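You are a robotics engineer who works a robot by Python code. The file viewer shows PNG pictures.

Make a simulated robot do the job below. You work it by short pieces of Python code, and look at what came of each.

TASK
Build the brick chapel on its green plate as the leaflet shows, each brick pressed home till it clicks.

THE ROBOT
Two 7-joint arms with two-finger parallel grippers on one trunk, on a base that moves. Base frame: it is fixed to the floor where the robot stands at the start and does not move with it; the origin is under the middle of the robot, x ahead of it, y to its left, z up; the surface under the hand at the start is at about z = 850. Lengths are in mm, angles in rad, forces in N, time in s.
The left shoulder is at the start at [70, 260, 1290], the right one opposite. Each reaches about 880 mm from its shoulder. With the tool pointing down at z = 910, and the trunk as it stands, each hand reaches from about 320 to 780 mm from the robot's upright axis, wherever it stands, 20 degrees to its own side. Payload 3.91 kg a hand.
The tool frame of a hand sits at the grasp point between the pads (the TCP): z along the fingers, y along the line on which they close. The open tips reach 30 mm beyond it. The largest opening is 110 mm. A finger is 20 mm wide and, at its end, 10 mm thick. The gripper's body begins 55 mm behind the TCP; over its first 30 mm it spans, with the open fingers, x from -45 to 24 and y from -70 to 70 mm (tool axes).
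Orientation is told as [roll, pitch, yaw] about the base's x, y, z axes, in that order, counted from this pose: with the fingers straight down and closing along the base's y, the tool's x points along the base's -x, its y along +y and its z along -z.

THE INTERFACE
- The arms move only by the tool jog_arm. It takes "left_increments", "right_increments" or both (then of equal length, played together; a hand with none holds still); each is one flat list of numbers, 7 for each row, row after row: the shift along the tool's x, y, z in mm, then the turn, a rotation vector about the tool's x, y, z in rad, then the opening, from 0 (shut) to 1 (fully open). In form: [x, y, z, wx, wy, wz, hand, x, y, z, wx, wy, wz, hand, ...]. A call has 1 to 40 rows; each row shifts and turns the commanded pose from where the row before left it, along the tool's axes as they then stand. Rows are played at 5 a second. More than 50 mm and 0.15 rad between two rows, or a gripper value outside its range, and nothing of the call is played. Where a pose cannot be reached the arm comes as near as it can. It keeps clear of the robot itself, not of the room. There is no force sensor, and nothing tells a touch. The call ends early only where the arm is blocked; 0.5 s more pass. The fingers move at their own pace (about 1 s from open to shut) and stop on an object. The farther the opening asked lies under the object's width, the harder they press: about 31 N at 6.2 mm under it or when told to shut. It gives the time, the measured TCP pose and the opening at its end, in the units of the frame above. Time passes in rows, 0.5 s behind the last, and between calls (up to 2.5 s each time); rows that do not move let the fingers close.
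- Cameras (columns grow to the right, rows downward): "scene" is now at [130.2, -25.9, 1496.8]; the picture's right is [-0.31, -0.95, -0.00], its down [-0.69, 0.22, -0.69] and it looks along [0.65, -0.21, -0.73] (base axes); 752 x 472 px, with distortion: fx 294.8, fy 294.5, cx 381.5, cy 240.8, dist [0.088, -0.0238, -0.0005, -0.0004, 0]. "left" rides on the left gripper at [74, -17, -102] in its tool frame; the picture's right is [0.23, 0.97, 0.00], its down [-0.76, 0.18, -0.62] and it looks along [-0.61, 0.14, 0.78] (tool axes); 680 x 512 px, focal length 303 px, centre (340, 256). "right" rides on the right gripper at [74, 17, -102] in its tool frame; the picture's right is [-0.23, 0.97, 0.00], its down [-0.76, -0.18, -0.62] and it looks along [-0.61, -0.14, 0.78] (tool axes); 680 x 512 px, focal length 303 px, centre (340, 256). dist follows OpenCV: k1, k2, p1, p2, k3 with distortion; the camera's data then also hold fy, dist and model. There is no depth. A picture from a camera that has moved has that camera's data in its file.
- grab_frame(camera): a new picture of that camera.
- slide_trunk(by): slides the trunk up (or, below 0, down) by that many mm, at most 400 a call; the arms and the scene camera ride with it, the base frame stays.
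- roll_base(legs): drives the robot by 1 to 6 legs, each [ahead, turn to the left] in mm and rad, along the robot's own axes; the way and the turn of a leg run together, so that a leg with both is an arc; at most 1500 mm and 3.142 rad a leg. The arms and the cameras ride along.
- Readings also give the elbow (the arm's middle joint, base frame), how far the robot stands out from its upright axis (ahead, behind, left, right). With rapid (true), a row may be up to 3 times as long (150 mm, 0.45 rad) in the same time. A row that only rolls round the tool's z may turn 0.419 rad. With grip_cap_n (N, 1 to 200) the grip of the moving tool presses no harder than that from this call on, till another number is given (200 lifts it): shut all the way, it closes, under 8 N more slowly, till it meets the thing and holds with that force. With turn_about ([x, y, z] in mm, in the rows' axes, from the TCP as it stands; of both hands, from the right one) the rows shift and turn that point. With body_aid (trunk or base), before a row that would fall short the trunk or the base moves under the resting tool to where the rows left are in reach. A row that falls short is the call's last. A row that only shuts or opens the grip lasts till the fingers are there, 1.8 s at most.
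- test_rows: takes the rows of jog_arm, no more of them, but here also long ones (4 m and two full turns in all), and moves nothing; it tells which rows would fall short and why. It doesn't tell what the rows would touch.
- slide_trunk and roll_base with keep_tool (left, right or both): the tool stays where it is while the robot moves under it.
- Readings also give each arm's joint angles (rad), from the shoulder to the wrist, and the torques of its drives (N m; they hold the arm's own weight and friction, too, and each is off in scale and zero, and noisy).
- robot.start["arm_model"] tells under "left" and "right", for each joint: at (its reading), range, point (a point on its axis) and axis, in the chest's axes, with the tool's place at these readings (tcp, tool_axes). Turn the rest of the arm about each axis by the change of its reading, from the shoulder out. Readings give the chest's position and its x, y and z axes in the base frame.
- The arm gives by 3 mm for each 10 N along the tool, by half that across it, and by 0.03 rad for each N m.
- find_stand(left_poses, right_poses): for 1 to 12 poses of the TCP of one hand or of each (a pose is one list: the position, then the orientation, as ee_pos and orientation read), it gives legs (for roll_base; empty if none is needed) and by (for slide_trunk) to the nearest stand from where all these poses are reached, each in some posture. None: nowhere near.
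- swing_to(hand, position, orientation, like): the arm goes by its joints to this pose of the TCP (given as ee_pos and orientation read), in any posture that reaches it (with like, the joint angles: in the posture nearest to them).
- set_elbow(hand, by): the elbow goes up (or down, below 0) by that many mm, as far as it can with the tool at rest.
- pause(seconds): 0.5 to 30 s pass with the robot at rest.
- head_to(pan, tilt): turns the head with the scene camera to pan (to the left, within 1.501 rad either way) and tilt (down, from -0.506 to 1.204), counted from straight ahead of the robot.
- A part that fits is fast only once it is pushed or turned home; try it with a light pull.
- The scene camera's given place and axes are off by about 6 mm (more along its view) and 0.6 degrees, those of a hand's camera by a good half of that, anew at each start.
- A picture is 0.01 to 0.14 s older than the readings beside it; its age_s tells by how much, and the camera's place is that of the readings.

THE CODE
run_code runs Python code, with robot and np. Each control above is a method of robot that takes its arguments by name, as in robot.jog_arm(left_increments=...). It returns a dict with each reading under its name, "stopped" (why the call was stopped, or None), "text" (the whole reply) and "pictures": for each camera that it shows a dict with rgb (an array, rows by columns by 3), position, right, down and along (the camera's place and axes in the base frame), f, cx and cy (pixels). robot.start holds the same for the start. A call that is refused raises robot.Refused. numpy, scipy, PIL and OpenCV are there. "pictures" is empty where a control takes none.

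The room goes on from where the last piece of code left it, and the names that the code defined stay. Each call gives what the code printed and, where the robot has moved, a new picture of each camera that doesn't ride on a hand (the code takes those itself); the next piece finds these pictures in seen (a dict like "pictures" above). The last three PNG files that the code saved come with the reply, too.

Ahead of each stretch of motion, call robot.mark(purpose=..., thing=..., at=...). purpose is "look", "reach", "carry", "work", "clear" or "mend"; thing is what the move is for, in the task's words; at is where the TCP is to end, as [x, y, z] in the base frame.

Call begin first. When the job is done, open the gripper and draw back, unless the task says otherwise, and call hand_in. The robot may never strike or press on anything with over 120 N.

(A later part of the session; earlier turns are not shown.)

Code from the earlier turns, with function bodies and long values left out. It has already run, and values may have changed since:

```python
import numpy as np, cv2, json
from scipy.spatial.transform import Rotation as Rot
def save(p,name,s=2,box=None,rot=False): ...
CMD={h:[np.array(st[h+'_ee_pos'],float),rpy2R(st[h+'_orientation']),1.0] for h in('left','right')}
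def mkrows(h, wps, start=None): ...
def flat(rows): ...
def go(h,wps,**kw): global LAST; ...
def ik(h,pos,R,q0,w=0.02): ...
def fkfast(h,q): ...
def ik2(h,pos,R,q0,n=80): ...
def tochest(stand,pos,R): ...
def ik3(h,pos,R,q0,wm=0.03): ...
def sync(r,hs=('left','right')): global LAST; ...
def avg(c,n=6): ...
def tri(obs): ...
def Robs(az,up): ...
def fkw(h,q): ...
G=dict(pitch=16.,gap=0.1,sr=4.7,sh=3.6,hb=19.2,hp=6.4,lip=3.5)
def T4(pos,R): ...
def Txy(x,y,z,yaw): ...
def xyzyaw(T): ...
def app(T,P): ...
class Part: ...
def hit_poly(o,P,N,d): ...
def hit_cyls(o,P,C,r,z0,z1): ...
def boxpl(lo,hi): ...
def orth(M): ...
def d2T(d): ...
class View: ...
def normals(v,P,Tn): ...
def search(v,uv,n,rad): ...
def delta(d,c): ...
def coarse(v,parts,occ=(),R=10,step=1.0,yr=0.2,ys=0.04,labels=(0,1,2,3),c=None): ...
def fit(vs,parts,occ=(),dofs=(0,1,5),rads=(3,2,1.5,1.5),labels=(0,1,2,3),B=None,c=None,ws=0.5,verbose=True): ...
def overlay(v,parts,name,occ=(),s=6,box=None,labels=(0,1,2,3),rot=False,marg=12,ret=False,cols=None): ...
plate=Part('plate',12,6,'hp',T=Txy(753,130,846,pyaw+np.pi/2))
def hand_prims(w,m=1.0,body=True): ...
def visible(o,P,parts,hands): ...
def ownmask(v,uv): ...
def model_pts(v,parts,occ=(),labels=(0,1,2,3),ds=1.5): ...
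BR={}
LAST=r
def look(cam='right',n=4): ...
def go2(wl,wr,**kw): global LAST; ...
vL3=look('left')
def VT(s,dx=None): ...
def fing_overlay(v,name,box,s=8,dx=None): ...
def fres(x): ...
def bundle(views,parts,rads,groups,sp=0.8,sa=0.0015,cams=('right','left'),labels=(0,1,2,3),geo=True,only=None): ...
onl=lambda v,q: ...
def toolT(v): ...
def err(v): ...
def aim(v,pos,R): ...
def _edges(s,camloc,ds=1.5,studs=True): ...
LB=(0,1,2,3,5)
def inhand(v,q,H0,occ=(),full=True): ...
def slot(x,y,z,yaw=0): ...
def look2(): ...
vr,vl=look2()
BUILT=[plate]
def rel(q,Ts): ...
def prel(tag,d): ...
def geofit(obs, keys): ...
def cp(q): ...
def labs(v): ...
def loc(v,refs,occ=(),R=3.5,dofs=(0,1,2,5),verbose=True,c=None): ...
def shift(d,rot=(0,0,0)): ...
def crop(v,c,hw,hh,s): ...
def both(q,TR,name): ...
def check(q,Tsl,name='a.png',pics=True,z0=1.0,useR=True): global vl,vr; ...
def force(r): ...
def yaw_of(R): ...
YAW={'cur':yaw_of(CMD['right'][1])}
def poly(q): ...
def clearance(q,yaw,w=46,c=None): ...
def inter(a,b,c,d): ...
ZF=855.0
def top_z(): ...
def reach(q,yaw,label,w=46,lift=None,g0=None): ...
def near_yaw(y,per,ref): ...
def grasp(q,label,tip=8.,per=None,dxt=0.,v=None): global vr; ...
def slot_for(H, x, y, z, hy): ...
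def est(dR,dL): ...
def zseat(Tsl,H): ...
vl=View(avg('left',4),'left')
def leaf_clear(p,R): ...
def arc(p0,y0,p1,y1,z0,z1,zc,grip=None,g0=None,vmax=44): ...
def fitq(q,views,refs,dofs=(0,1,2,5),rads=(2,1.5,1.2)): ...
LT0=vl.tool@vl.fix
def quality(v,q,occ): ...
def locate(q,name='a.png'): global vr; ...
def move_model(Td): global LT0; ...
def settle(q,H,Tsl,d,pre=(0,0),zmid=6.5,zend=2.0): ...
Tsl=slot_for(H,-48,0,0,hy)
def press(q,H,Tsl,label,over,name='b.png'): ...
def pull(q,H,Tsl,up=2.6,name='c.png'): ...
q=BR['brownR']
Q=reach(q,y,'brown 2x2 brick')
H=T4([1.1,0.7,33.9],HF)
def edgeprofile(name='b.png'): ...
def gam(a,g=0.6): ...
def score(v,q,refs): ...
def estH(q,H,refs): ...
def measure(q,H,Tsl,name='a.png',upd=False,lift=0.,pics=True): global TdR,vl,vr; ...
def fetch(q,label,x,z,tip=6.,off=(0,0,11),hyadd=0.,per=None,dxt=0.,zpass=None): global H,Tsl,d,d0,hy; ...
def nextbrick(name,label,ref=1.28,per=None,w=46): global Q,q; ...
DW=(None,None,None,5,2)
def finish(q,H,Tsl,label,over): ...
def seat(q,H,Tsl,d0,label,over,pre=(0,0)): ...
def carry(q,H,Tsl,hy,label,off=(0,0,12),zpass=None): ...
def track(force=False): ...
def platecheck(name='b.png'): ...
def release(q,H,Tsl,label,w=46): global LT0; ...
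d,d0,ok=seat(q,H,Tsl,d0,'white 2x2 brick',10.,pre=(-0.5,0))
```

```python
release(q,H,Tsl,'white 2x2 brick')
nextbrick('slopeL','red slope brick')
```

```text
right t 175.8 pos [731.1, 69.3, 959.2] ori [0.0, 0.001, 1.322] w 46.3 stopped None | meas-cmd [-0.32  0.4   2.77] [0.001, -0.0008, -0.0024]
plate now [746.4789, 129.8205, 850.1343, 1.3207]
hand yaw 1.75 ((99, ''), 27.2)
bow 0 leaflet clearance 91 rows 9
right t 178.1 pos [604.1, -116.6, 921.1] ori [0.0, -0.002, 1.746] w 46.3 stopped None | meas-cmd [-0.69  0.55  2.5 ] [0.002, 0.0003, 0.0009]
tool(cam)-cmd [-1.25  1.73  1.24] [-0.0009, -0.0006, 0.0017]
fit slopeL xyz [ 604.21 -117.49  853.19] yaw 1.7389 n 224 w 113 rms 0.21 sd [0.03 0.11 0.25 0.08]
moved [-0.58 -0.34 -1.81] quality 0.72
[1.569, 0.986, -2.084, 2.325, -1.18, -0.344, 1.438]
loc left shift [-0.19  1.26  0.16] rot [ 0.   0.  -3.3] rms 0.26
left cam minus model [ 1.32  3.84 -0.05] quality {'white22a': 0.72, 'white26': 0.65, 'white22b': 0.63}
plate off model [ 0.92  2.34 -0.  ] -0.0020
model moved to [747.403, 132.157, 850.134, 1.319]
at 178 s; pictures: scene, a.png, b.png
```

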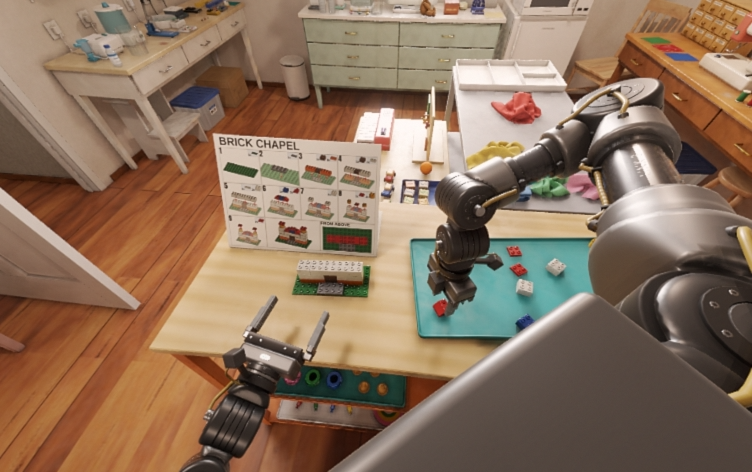

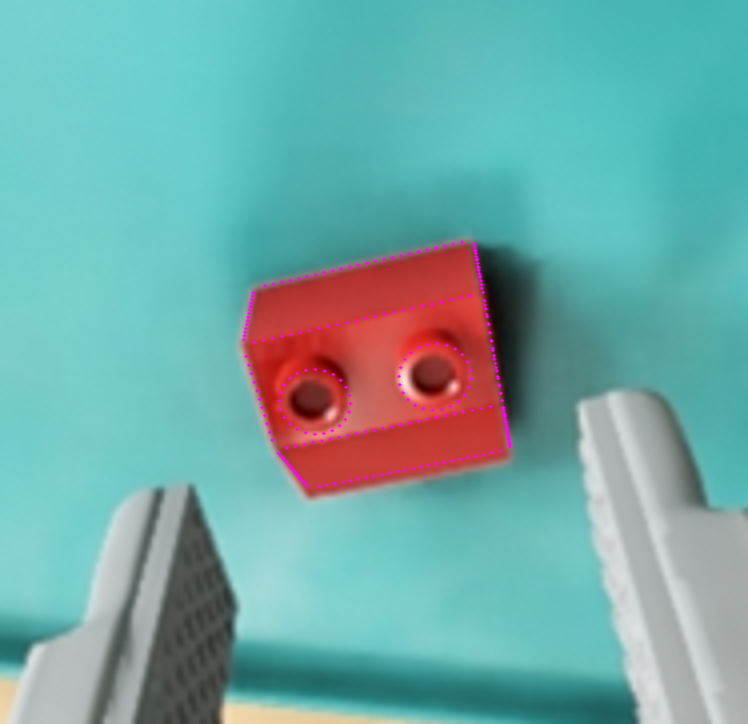

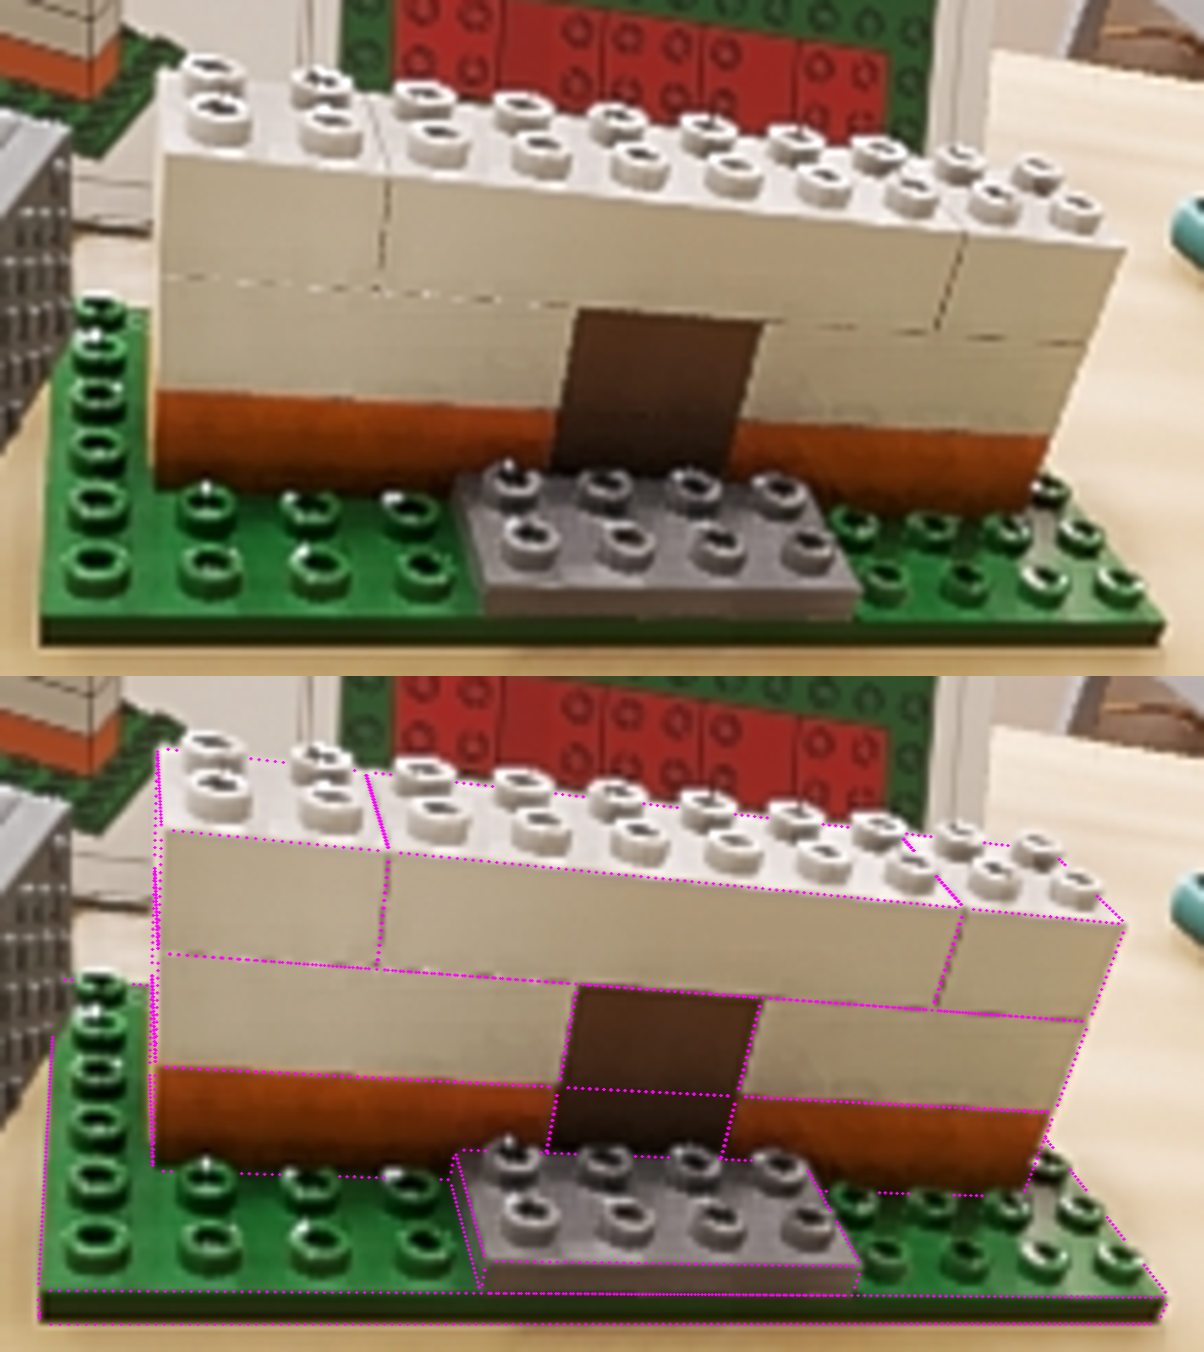

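```python
qq=cp(q); qq.T=vL3.tool@vL3.fix@np.linalg.inv(vL3.tool@vL3.fix)@q.T
for lip in(3.5,4.2,4.8,5.4,6.0,6.6):
    G['lip']=lip; a=cp(q); r1=fit(vr,[a],dofs=(0,1,2,5),rads=(1.5,1.2,1.2),labels=LB,verbose=False); b=cp(q); b.T[2,3]=855; coarse(vL3,[b],R=3,step=.5,yr=0,ys=.1); r2=fit(vL3,[b],dofs=(0,1,5),rads=(1.5,1.2,1.2),verbose=False)
    print(lip,'%.3f %.3f'%(score(vr,a,[]),score(vL3,b,[])),a.T[:3,3])
save(vL3.p,'a.png',16,(540,240,600,295))
```

```text
3.5 6.384 6.206 [ 604.2  -117.47  853.14]
4.2 6.556 6.228 [ 604.21 -117.49  853.19]
4.8 6.716 6.393 [ 604.22 -117.5   853.23]
5.4 6.811 6.756 [ 604.21 -117.58  853.57]
6.0 6.834 6.806 [ 604.2  -117.55  853.48]
6.6 6.864 6.820 [ 604.21 -117.42  853.01]
at 178 s; pictures: a.png
```

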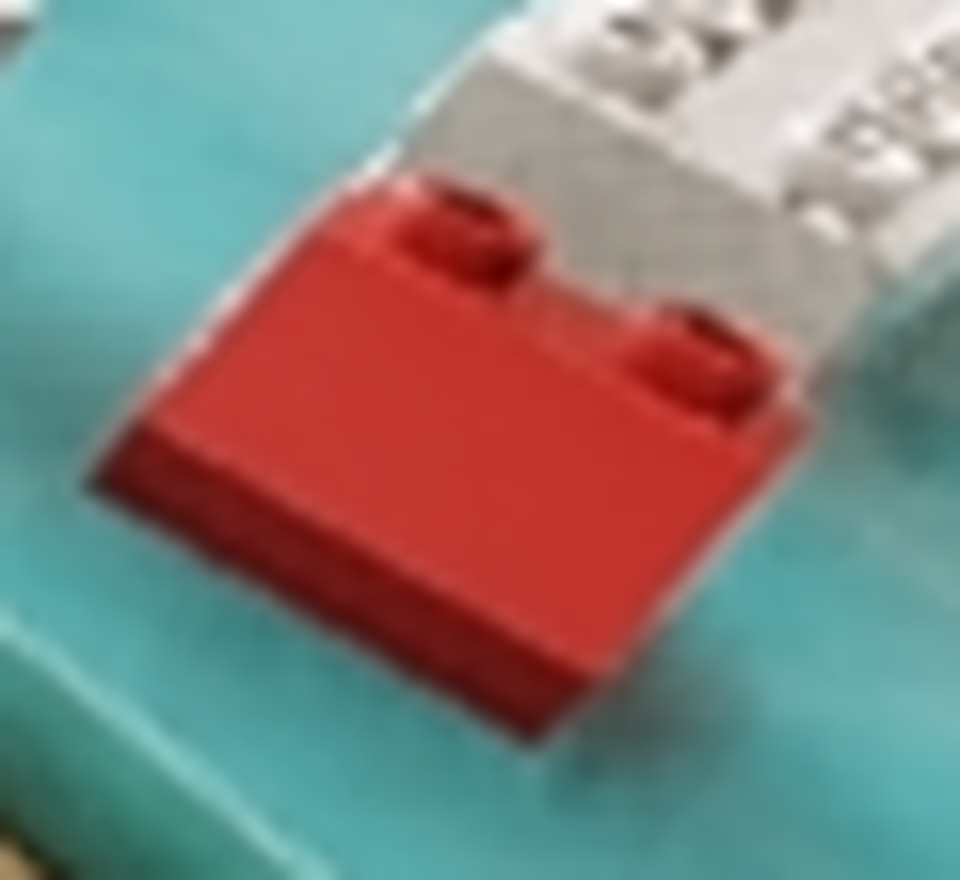

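```python
G['lip']=6.3
fetch(q,'red slope brick',32,57.6,tip=7.0); print(H[:3,:3], (np.linalg.inv(plate.T)@Tsl)[:3,0], LAST['right_joint angles'])
```

```text
right t 180.2 pos [605.8, -119.1, 890.4] ori [0.001, -0.002, 1.739] w 30.4 stopped None | meas-cmd [0.84 0.21 1.45] [0.0009, 0.0007, 0.0018]
tool(cam)-cmd [ 0.28 -0.18  1.44] [-0.001, -0.0002, -0.0011]
in hand [-0.82  0.52 36.22] rot [-0.0, -0.0, 0.0087] rms 0.22
loc left shift [-0.35  0.11 -0.18] rot [0.  0.  0.3] rms 0.27
plate quality 0.78
plate off model [-0.27  0.04 -0.  ] 0.0003
bow 0 leaflet clearance 87 rows 13
right t 183.5 pos [757.8, 161.6, 961.2] ori [0.0, 0.003, 1.323] w 30.4 stopped None | meas-cmd [ 2.11 -0.82 -0.26] [-0.0009, -0.0003, -0.0043]
tool(cam)-cmd [ 0.99  0.49 -0.13] [-0.0019, -0.0005, -0.0045]
loc right shift [-1.3  -0.62 -0.42] rot [-1.6  2.6  1.5] rms 0.29
loc left shift [-0.22 -0.12  0.17] rot [0. 0. 0.] rms 0.29
H grasp [-0.82  0.62 36.22] search [-0.22  0.62 35.22] fit [ 0.05  0.62 35.04]
by hand  d(left,front,up) 0.68 -1.70 12.84  rot mrad -2.6 1.7 -6.1
both     d(left,front,up) 0.68 -1.70 12.85  rot mrad -2.6 1.7 1.0
plate lift R -0.5 L 0.2 quality plate 0.61 brick R 0.60 L 0.83
[[-1.   -0.01  0.  ]
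 [-0.01  1.   -0.  ]
 [-0.   -0.   -1.  ]] [ 1. -0.  0.] [1.644, 0.222, -1.99, 1.391, -1.187, 0.14, 1.773]
at 184 s; pictures: scene, a.png
```

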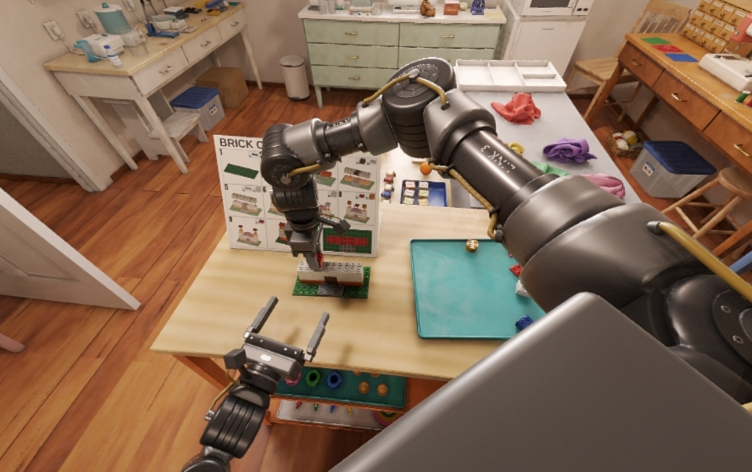

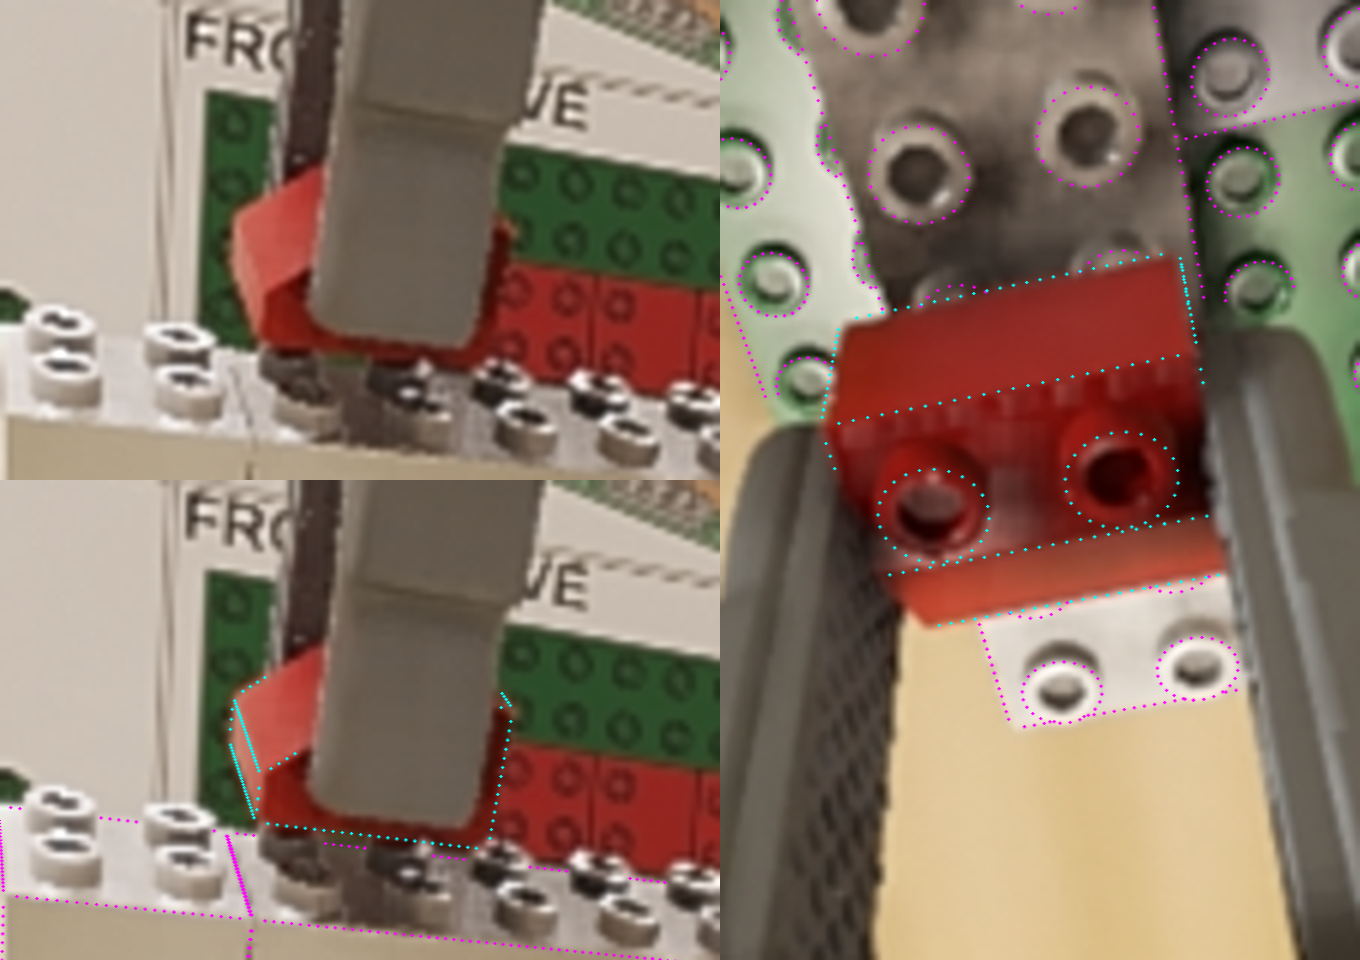

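```python
d0[5]=-0.003
d,d0,ok=seat(q,H,Tsl,d0,'red slope brick',10.); print(ok)
```

```text
--- above the studs
right t 184.6 pos [755.5, 163.1, 954.9] ori [0.0, 0.003, 1.323] w 30.4 stopped None | meas-cmd [1.62 0.91 0.38] [-0.0009, -0.0003, -0.0073]
tool(cam)-cmd [1.8  0.39 0.38] [-0.0011, -0.0011, -0.008]
loc right shift [-0.44 -1.45  0.44] rot [ 0.2  1.  -0.2] rms 0.27
loc left shift [-0.15 -0.12  0.15] rot [ 0.   0.  -0.1] rms 0.28
by hand  d(left,front,up) 0.89 0.18 5.48  rot mrad -1.9 2.9 -4.8
both     d(left,front,up) 0.43 0.27 6.31  rot mrad -1.9 2.9 -0.4
plate lift R 0.4 L 0.2 quality plate 0.63 brick R 0.63 L 0.48
--- onto the studs
right t 185.7 pos [755.2, 161.3, 953.2] ori [-0.001, 0.001, 1.323] w 30.4 stopped None | meas-cmd [ 1.36 -0.17  1.76] [0.0008, -0.0017, -0.0073]
tool(cam)-cmd [ 0.8  -1.08  1.55] [-0.0006, -0.0028, -0.0093]
loc right shift [-0.47 -2.29 -0.02] rot [-0.  -1.6 -2. ] rms 0.28
loc left shift [-0.03  0.42  0.08] rot [0.  0.  0.5] rms 0.29
by hand  d(left,front,up) -0.61 0.65 4.02  rot mrad -0.8 2.4 -4.3
both     d(left,front,up) -0.75 0.89 4.39  rot mrad -0.8 2.4 8.7
plate lift R -0.0 L 0.1 quality plate 0.62 brick R 0.61 L 0.35
NOT LINED UP
False
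at 186 s; pictures: scene, a.png
```

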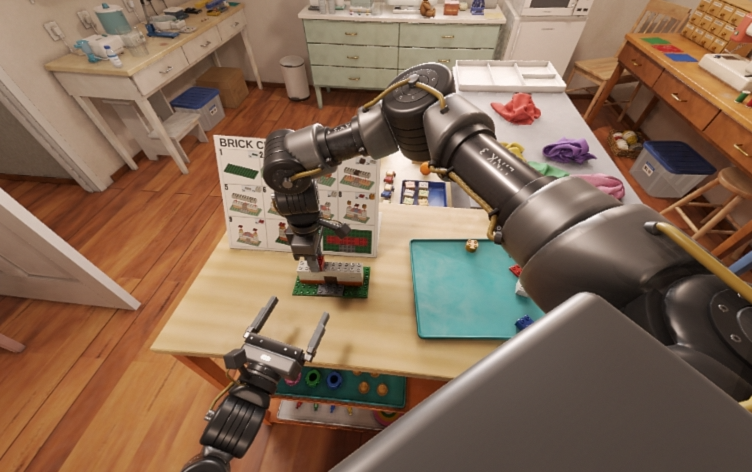

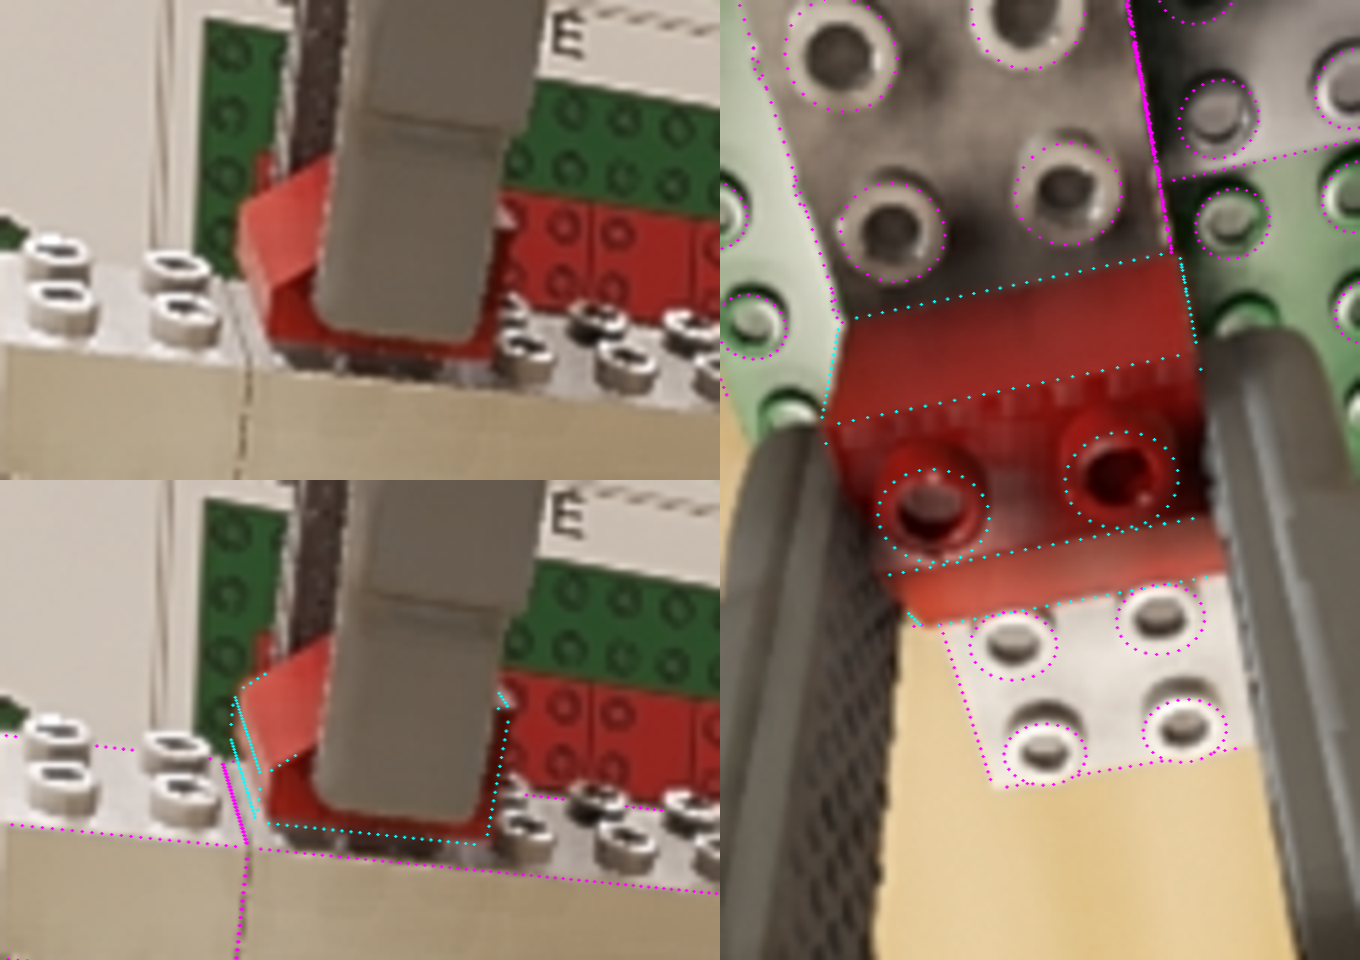

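```python
def fused(q,H,Tsl,refs):
    Tt=toolT(vr); best=(-1,)
    for t in np.arange(-1.5,1.51,0.5):
        for e in(-0.6,-0.3,0,0.3,0.6):
            Hc=H.copy(); Hc[:3,3]+=[-0.6*t+e,0,t]; q.T=Tt@Hc; sc=score(vr,q,refs)+1.5*score(vl,q,refs)
            if sc>best[0]: best=(sc,Hc)
    q.T=Tt@best[1]; fitq(q,[vl],refs,dofs=(0,2),rads=(1.5,1.2)); dL=rel(q,Tsl)
    q.T=Tt@best[1]; fitq(q,[vr,vl],refs,dofs=(0,2),rads=(1.5,1.2)); d=rel(q,Tsl); print('left only x %.2f z %.2f'%(dL[0],dL[2]),end='  ')
    return d,dL
d,dL=fused(q,H,Tsl,BUILT); prel('fused',d); both(q,q.T.copy(),'a.png')
```

```text
left only x -1.64 z 4.79  fused d(left,front,up) -1.38 0.64 5.19  rot mrad -0.8 2.4 -4.3
at 186 s; pictures: a.png
```

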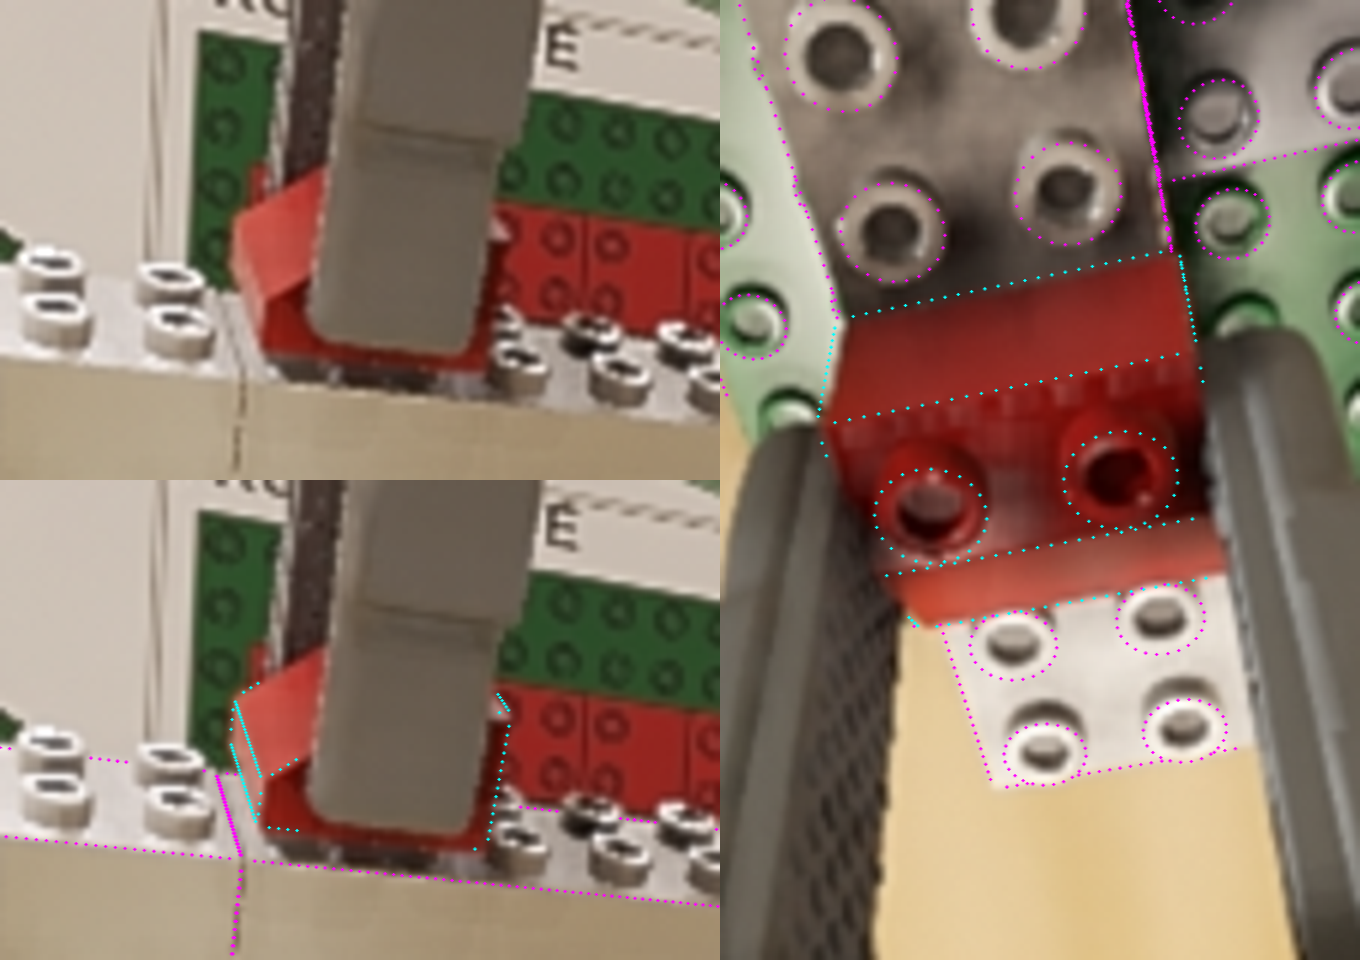

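```python
_measure=measure
def measure(q,H,Tsl,name='a.png',upd=False,lift=0.,pics=True):
    d,d0,H=_measure(q,H,Tsl,name,upd,lift,False); refs=[x for x in BUILT if x is not q]
    df,dL=fused(q,H,Tsl,refs); out=d0.copy(); out[0]=0.6*df[0]+0.25*dL[0]+0.15*d0[0]; out[2]=0.5*df[2]+0.35*dL[2]+0.15*d0[2]; prel('=> ',out)
    if pics: both(q,q.T.copy(),name)
    return df,out,H
p1,R=shift([0,0,2.8]); p2,_=shift([1.0,-0.5,2.8])
robot.mark(purpose='mend',thing='red slope brick',at=[*p2[:2],zseat(Tsl,H)])
r=go('right',[(p1,R,None,3),(p2,R,None,3),DW]); d,d0,_=measure(q,H,Tsl)
```

```text
right t 186.7 pos [756.0, 162.6, 955.4] ori [0.0, 0.003, 1.323] w 30.4 stopped None | meas-cmd [1.43 0.29 1.16] [-0.0009, -0.0003, -0.0073]
tool(cam)-cmd [-0.75  0.68  1.28] [0.0009, -0.0006, -0.0079]
loc right shift [-2.67 -0.43  0.  ] rot [ 1.3  3.1 -0.2] rms 0.27
loc left shift [-0.17  0.01  0.09] rot [0.  0.  0.4] rms 0.28
by hand  d(left,front,up) 0.49 -0.14 6.52  rot mrad -3.1 1.7 -4.7
both     d(left,front,up) 0.46 0.29 6.71  rot mrad -3.2 1.7 6.4
plate lift R 0.0 L 0.1 quality plate 0.59 brick R 0.59 L 0.72
left only x 0.33 z 6.56  =>  d(left,front,up) 0.43 -0.14 6.59  rot mrad -3.1 1.7 -4.7
at 187 s; pictures: scene, a.png
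```

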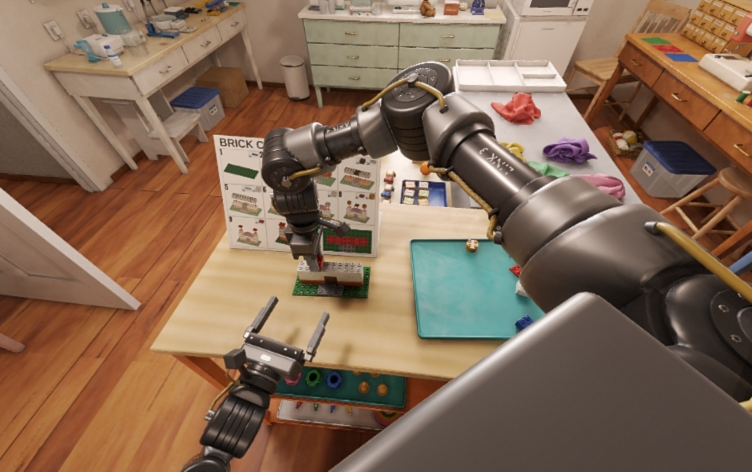

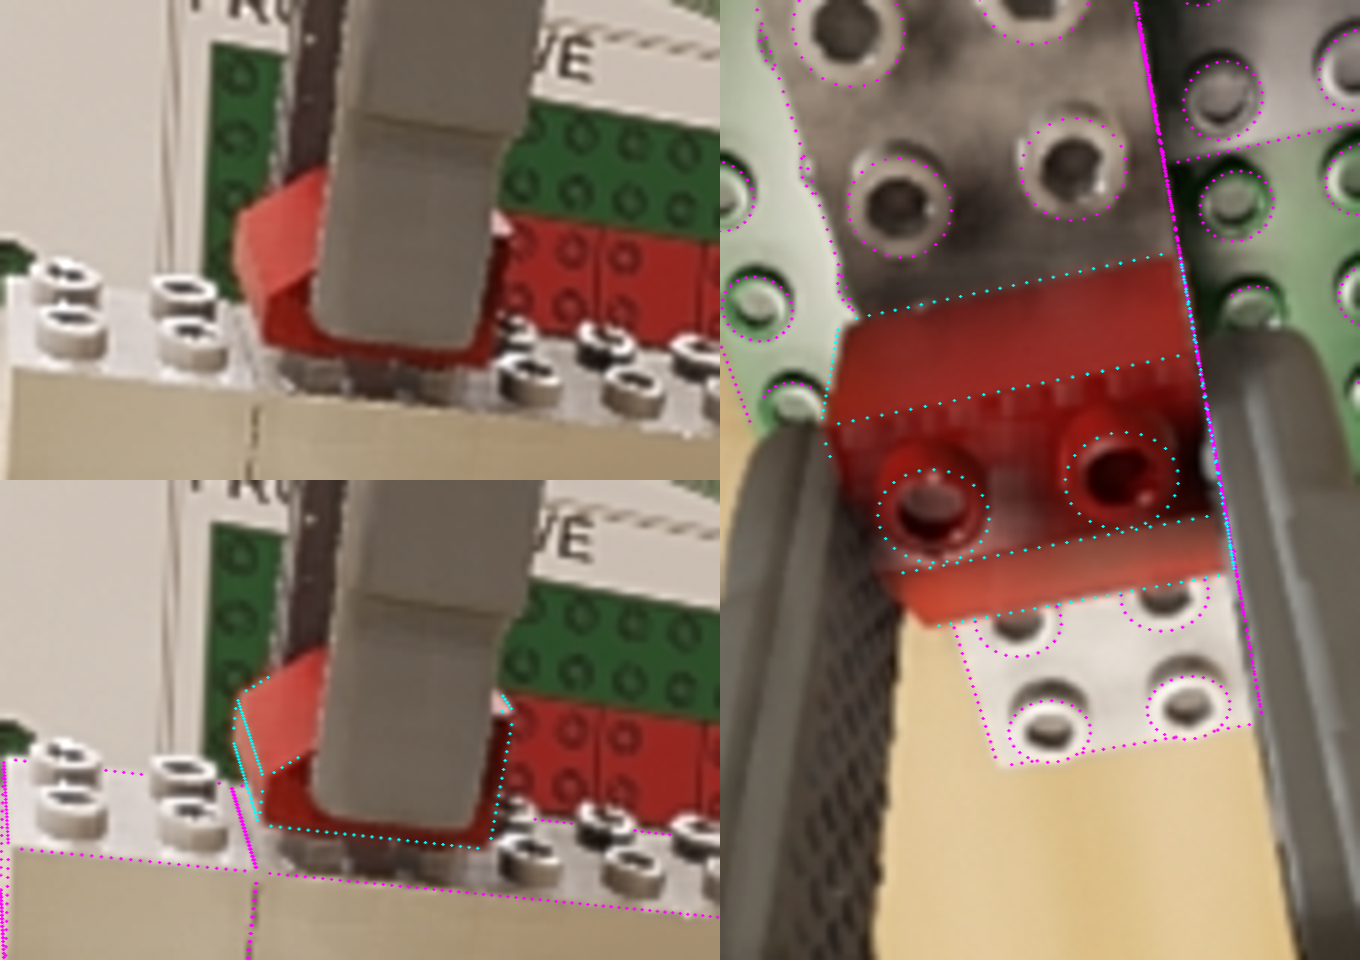

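```python
p2,R=shift([0,0,2.4-d0[2]]); go('right',[(p2,R,None,1.5),DW]); d,d0,_=measure(q,H,Tsl)
```

```text
right t 187.8 pos [755.6, 161.6, 952.6] ori [-0.001, 0.003, 1.323] w 30.4 stopped None | meas-cmd [ 1.03 -0.71  2.55] [-0.0012, -0.0012, -0.0073]
tool(cam)-cmd [0.45 0.1  2.81] [0.0001, -0.0007, -0.0079]
loc right shift [-1.22 -0.61  0.1 ] rot [0.2 3.4 0. ] rms 0.26
loc left shift [0.26 0.75 0.01] rot [0.  0.  0.6] rms 0.29
by hand  d(left,front,up) -0.07 -0.03 3.81  rot mrad -3.5 1.3 -4.9
both     d(left,front,up) -0.15 0.17 3.99  rot mrad -3.5 1.2 2.8
plate lift R 0.1 L 0.0 quality plate 0.62 brick R 0.62 L 0.75
left only x -0.32 z 4.03  =>  d(left,front,up) -0.21 -0.03 4.04  rot mrad -3.5 1.3 -4.9
at 188 s; pictures: scene, a.png
```

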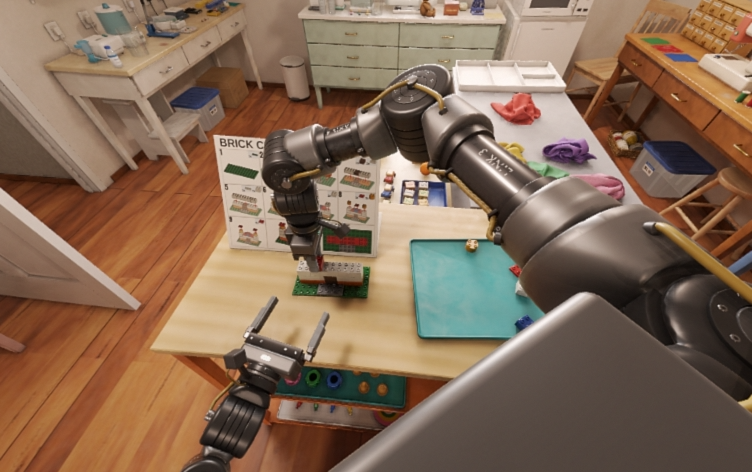

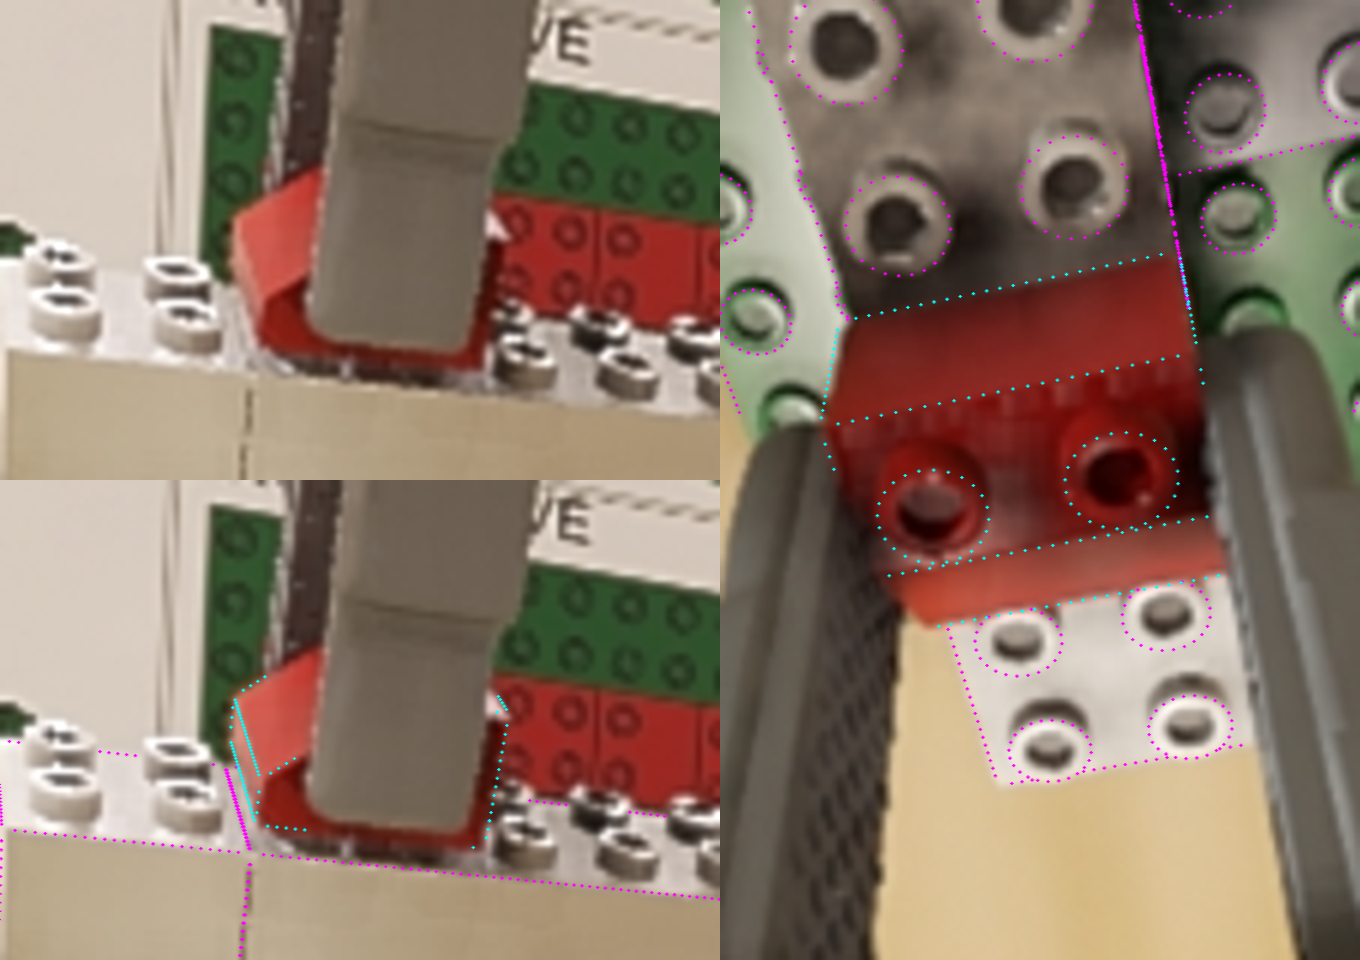

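```python
d,d0,ok=finish(q,H,Tsl,'red slope brick',10.); print(ok)
```

```text
--- press
right t 188.8 pos [756.4, 162.1, 949.6] ori [-0.001, 0.001, 1.323] w 30.4 stopped None | meas-cmd [ 1.83 -0.21 10.62] [0.0008, -0.0017, -0.0073]
[13.8, -0.92, 3.69, -0.45] [0.51 0.01 0.23]
tool(cam)-cmd [0.27 1.04 9.55] [0.0016, -0.0026, -0.0081]
loc right shift [-1.4  -0.03 -0.33] rot [ 0.9  2.3 -0.6] rms 0.28
loc left shift [ 1.51  0.83 -1.04] rot [0.  0.  0.2] rms 0.28
by hand  d(left,front,up) 0.41 -0.03 -0.13  rot mrad -4.1 0.3 -4.5
both     d(left,front,up) -0.01 0.24 0.83  rot mrad -4.1 0.2 4.3
plate lift R -0.3 L -1.0 quality plate 0.63 brick R 0.60 L 0.35
left only x -0.09 z 0.87  =>  d(left,front,up) -0.01 -0.03 0.70  rot mrad -4.1 0.3 -4.5
--- pull
right t 189.9 pos [755.7, 164.3, 953.1] ori [0.0, 0.001, 1.323] w 30.4 stopped None | meas-cmd [1.13 1.99 1.52] [0.001, -0.0008, -0.0073]
tool(cam)-cmd [0.66 1.34 0.22] [-0.0008, -0.0006, -0.0066]
loc right shift [-1.    0.48  0.06] rot [-1.4  3.6  1.7] rms 0.26
loc left shift [-0.2   0.86  0.43] rot [0.  0.  2.7] rms 0.29
by hand  d(left,front,up) -0.06 -0.06 0.63  rot mrad -3.4 0.6 -5.3
both     d(left,front,up) -0.10 0.14 0.83  rot mrad -3.4 0.6 -0.6
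plate lift R 2.2 L 2.6 quality plate 0.63 brick R 0.62 L 0.82
left only x -0.36 z 0.68  =>  d(left,front,up) -0.18 -0.06 0.78  rot mrad -3.4 0.6 -5.3
True
at 190 s; pictures: scene, c.png
```

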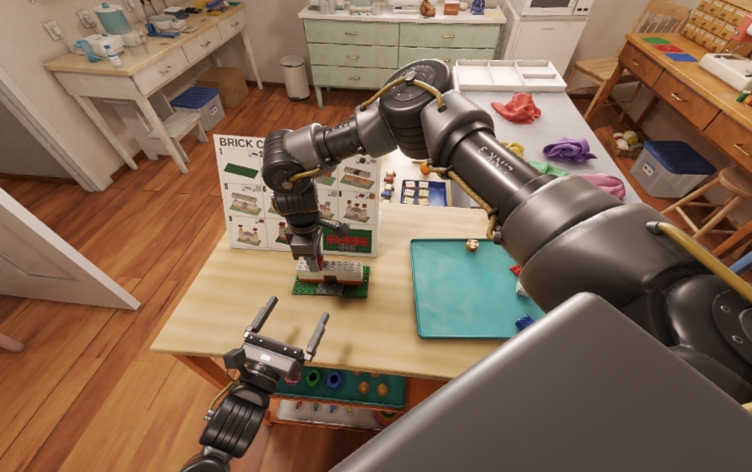

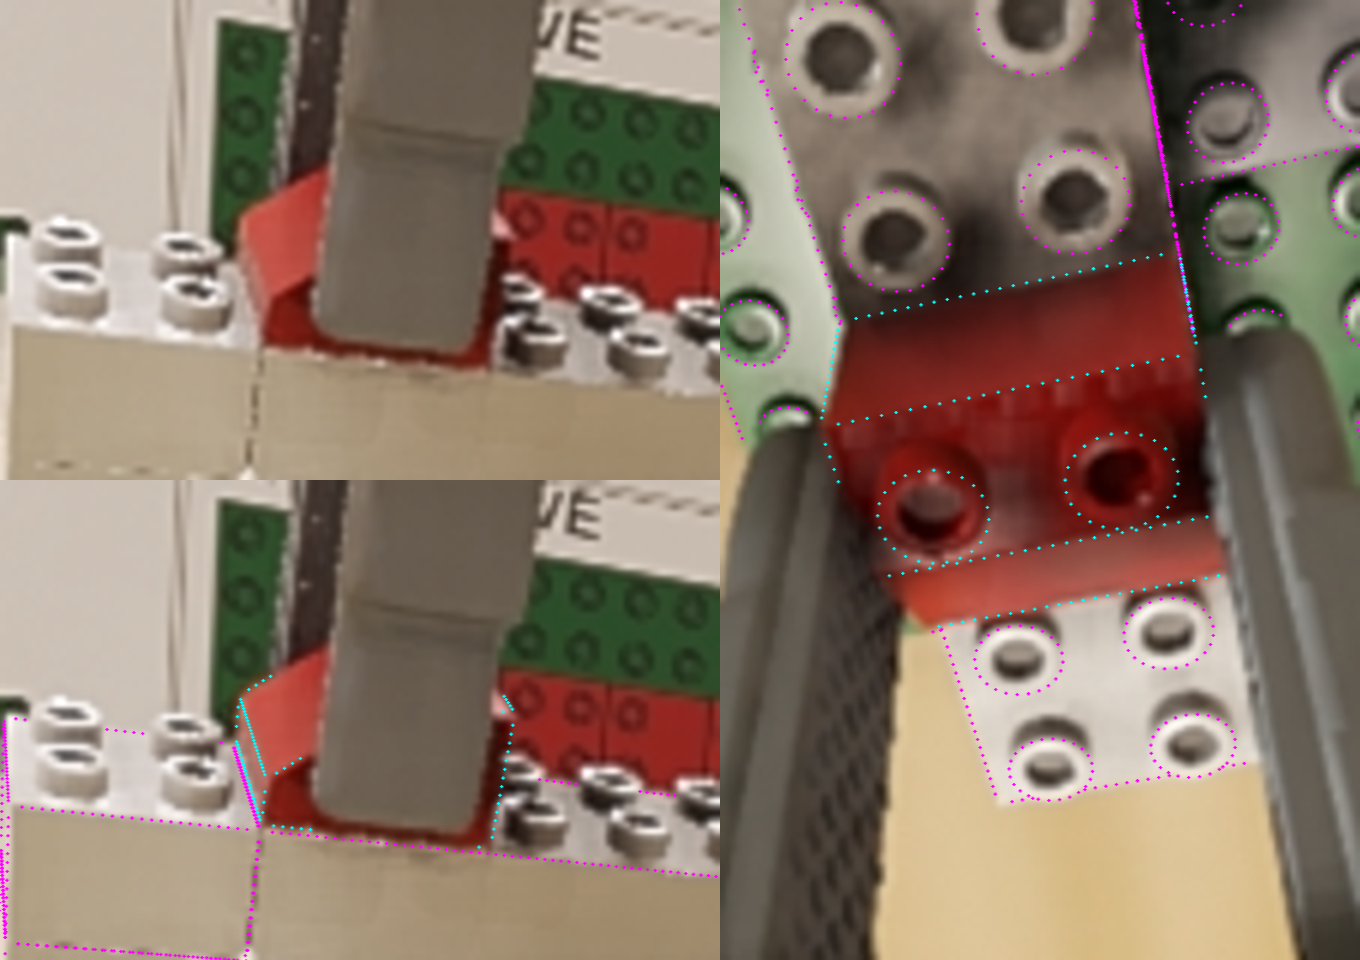

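```python
release(q,H,Tsl,'red slope brick')
for y in (0.32,1.89): print(y,clearance(BR['blue'],y,46),clearance(BR['blue'],y,40))
```

```text
right t 191.7 pos [756.4, 161.7, 976.9] ori [0.0, 0.0, 1.332] w 46.6 stopped None | meas-cmd [ 1.83 -0.61  1.27] [0.002, -0.001, 0.0017]
plate now [746.8206, 132.5679, 850.1343, 1.3184]
0.32 ((53.1, 'white22c'), -2.2) ((55.2, 'white22c'), -0.7)
1.89 ((55.7, 'white22c'), -11.2) ((57.6, 'white22c'), -8.6)
at 192 s; pictures: scene
```

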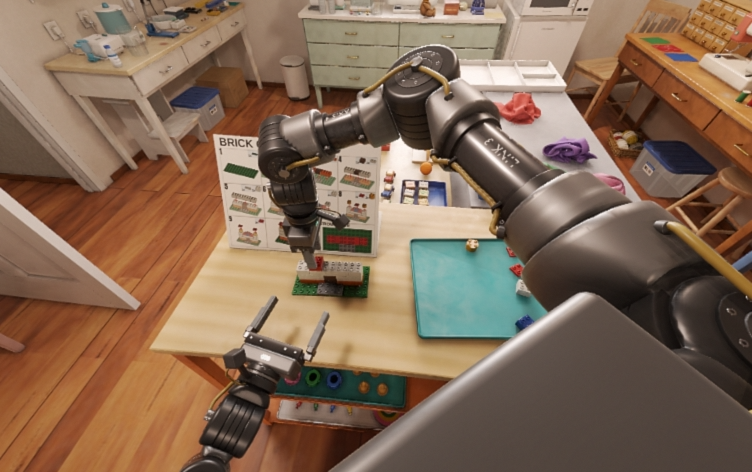

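```python
def testreach(q,yaw,w=46):
    p0=CMD['right'][0].copy(); y0=YAW['cur']; p1=np.r_[q.T[:2,3],ZF+19.1+4.5+30+10]
    z0=max(top_z()+30+8,p0[2]); zc=max(z0,p1[2])+22
    rows,end=mkrows('right',arc(p0,y0,p1,yaw,z0,p1[2]+8,zc,grip=w/110,g0=None))
    print(len(rows)); print(robot.test_rows(right_increments=flat(rows))['text'])
testreach(BR['blue'],0.32,44)
```

```text
bow 0 leaflet clearance 100 rows 18
18
right hand would fall short: row 13 (row 13: joint 3, 4 at its end (1 is at the shoulder); short by 31.0 mm and 0.052 rad; another posture of the arm reaches the last pose; with body_aid the robot looks for a place from which the rows are in reach)
at 192 s; pictures: scene
```

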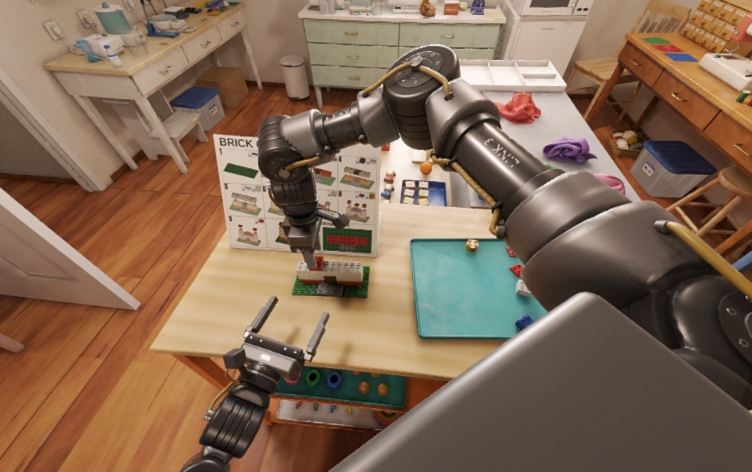

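```python
print(LAST['right_joint angles'], LAST.keys())
print(robot.start['arm_model']['right'])
for k in LAST: 
    if 'chest' in k or 'trunk' in k or 'elbow' in k: print(k,LAST[k])
print(YAW, top_z())
testreach(BR['blue'],1.89,44)
```

```text
[1.682, 0.223, -1.998, 1.419, -1.189, 0.168, 1.787] dict_keys(['stopped', 'text', 'time_s', 'left_ee_pos', 'left_orientation', 'left_grip_width', 'left_joint angles', 'left_joint torques', 'left_elbow', 'right_ee_pos', 'right_orientation', 'right_grip_width', 'right_joint angles', 'right_joint torques', 'right_elbow', "right joints allow a turn about the tool's z of", 'trunk travel left (down, up)', 'robot x, y, heading', 'stands out', 'chest position', 'chest axes', 'head pan, tilt', 'pictures'])
{'at': [-0.57334, 2.38866, 0.47874, 1.80537, -1.13551, 0.57718, 2.36632], 'range': [[-1.15192, 2.96706], [-0.40143, 2.56563], [-2.56563, 2.56563], [0.03491, 2.51327], [-1.46608, 1.46608], [-2.00713, 2.00713], [-3.00197, 3.00197]], 'point': [[69.8, -187.5, 0.1], [69.8, -259.9, 0.1], [114.7, -337.5, 69.7], [248.0, -508.2, 225.4], [452.0, -413.6, 160.4], [482.2, -443.3, 95.4], [482.3, -443.3, 40.4]], 'axis': [[0.0, -1.0, 0.0002], [-0.8401, 0.0001, 0.5424], [0.3958, -0.6836, 0.6132], [-0.0579, 0.6478, 0.7596], [0.598, -0.5867, 0.546], [0.7004, 0.7137, -0.0002], [0.0002, -0.0005, -1.0]], 'slides': [False, False, False, False, False, False, False], 'tcp': [482.3, -443.4, -94.6], 'tool_axes': [[-1.0, 0.0008, -0.0002], [0.0008, 1.0, -0.0005], [0.0002, -0.0005, -1.0]]}
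left_elbow [244.4, 534.4, 968.8]
right_elbow [692.7, -53.3, 1323.5]
trunk travel left (down, up) [-804.0, 136.0]
chest position [168.7, 96.2, 1294.1]
chest axes [[0.9414, 0.3374, -0.0003], [-0.3374, 0.9414, -0.0001], [0.0002, 0.0002, 1.0]]
{'cur': np.float64(1.3272998272823733)} 937.6342771836265
bow 0 leaflet clearance 99 rows 18
18
right hand would fall short: row 13 (row 13: joint 3, 4 at its end (1 is at the shoulder); short by 31.0 mm and 0.035 rad; another posture of the arm reaches the last pose; with body_aid the robot looks for a place from which the rows are in reach)
at 192 s; pictures: scene
```

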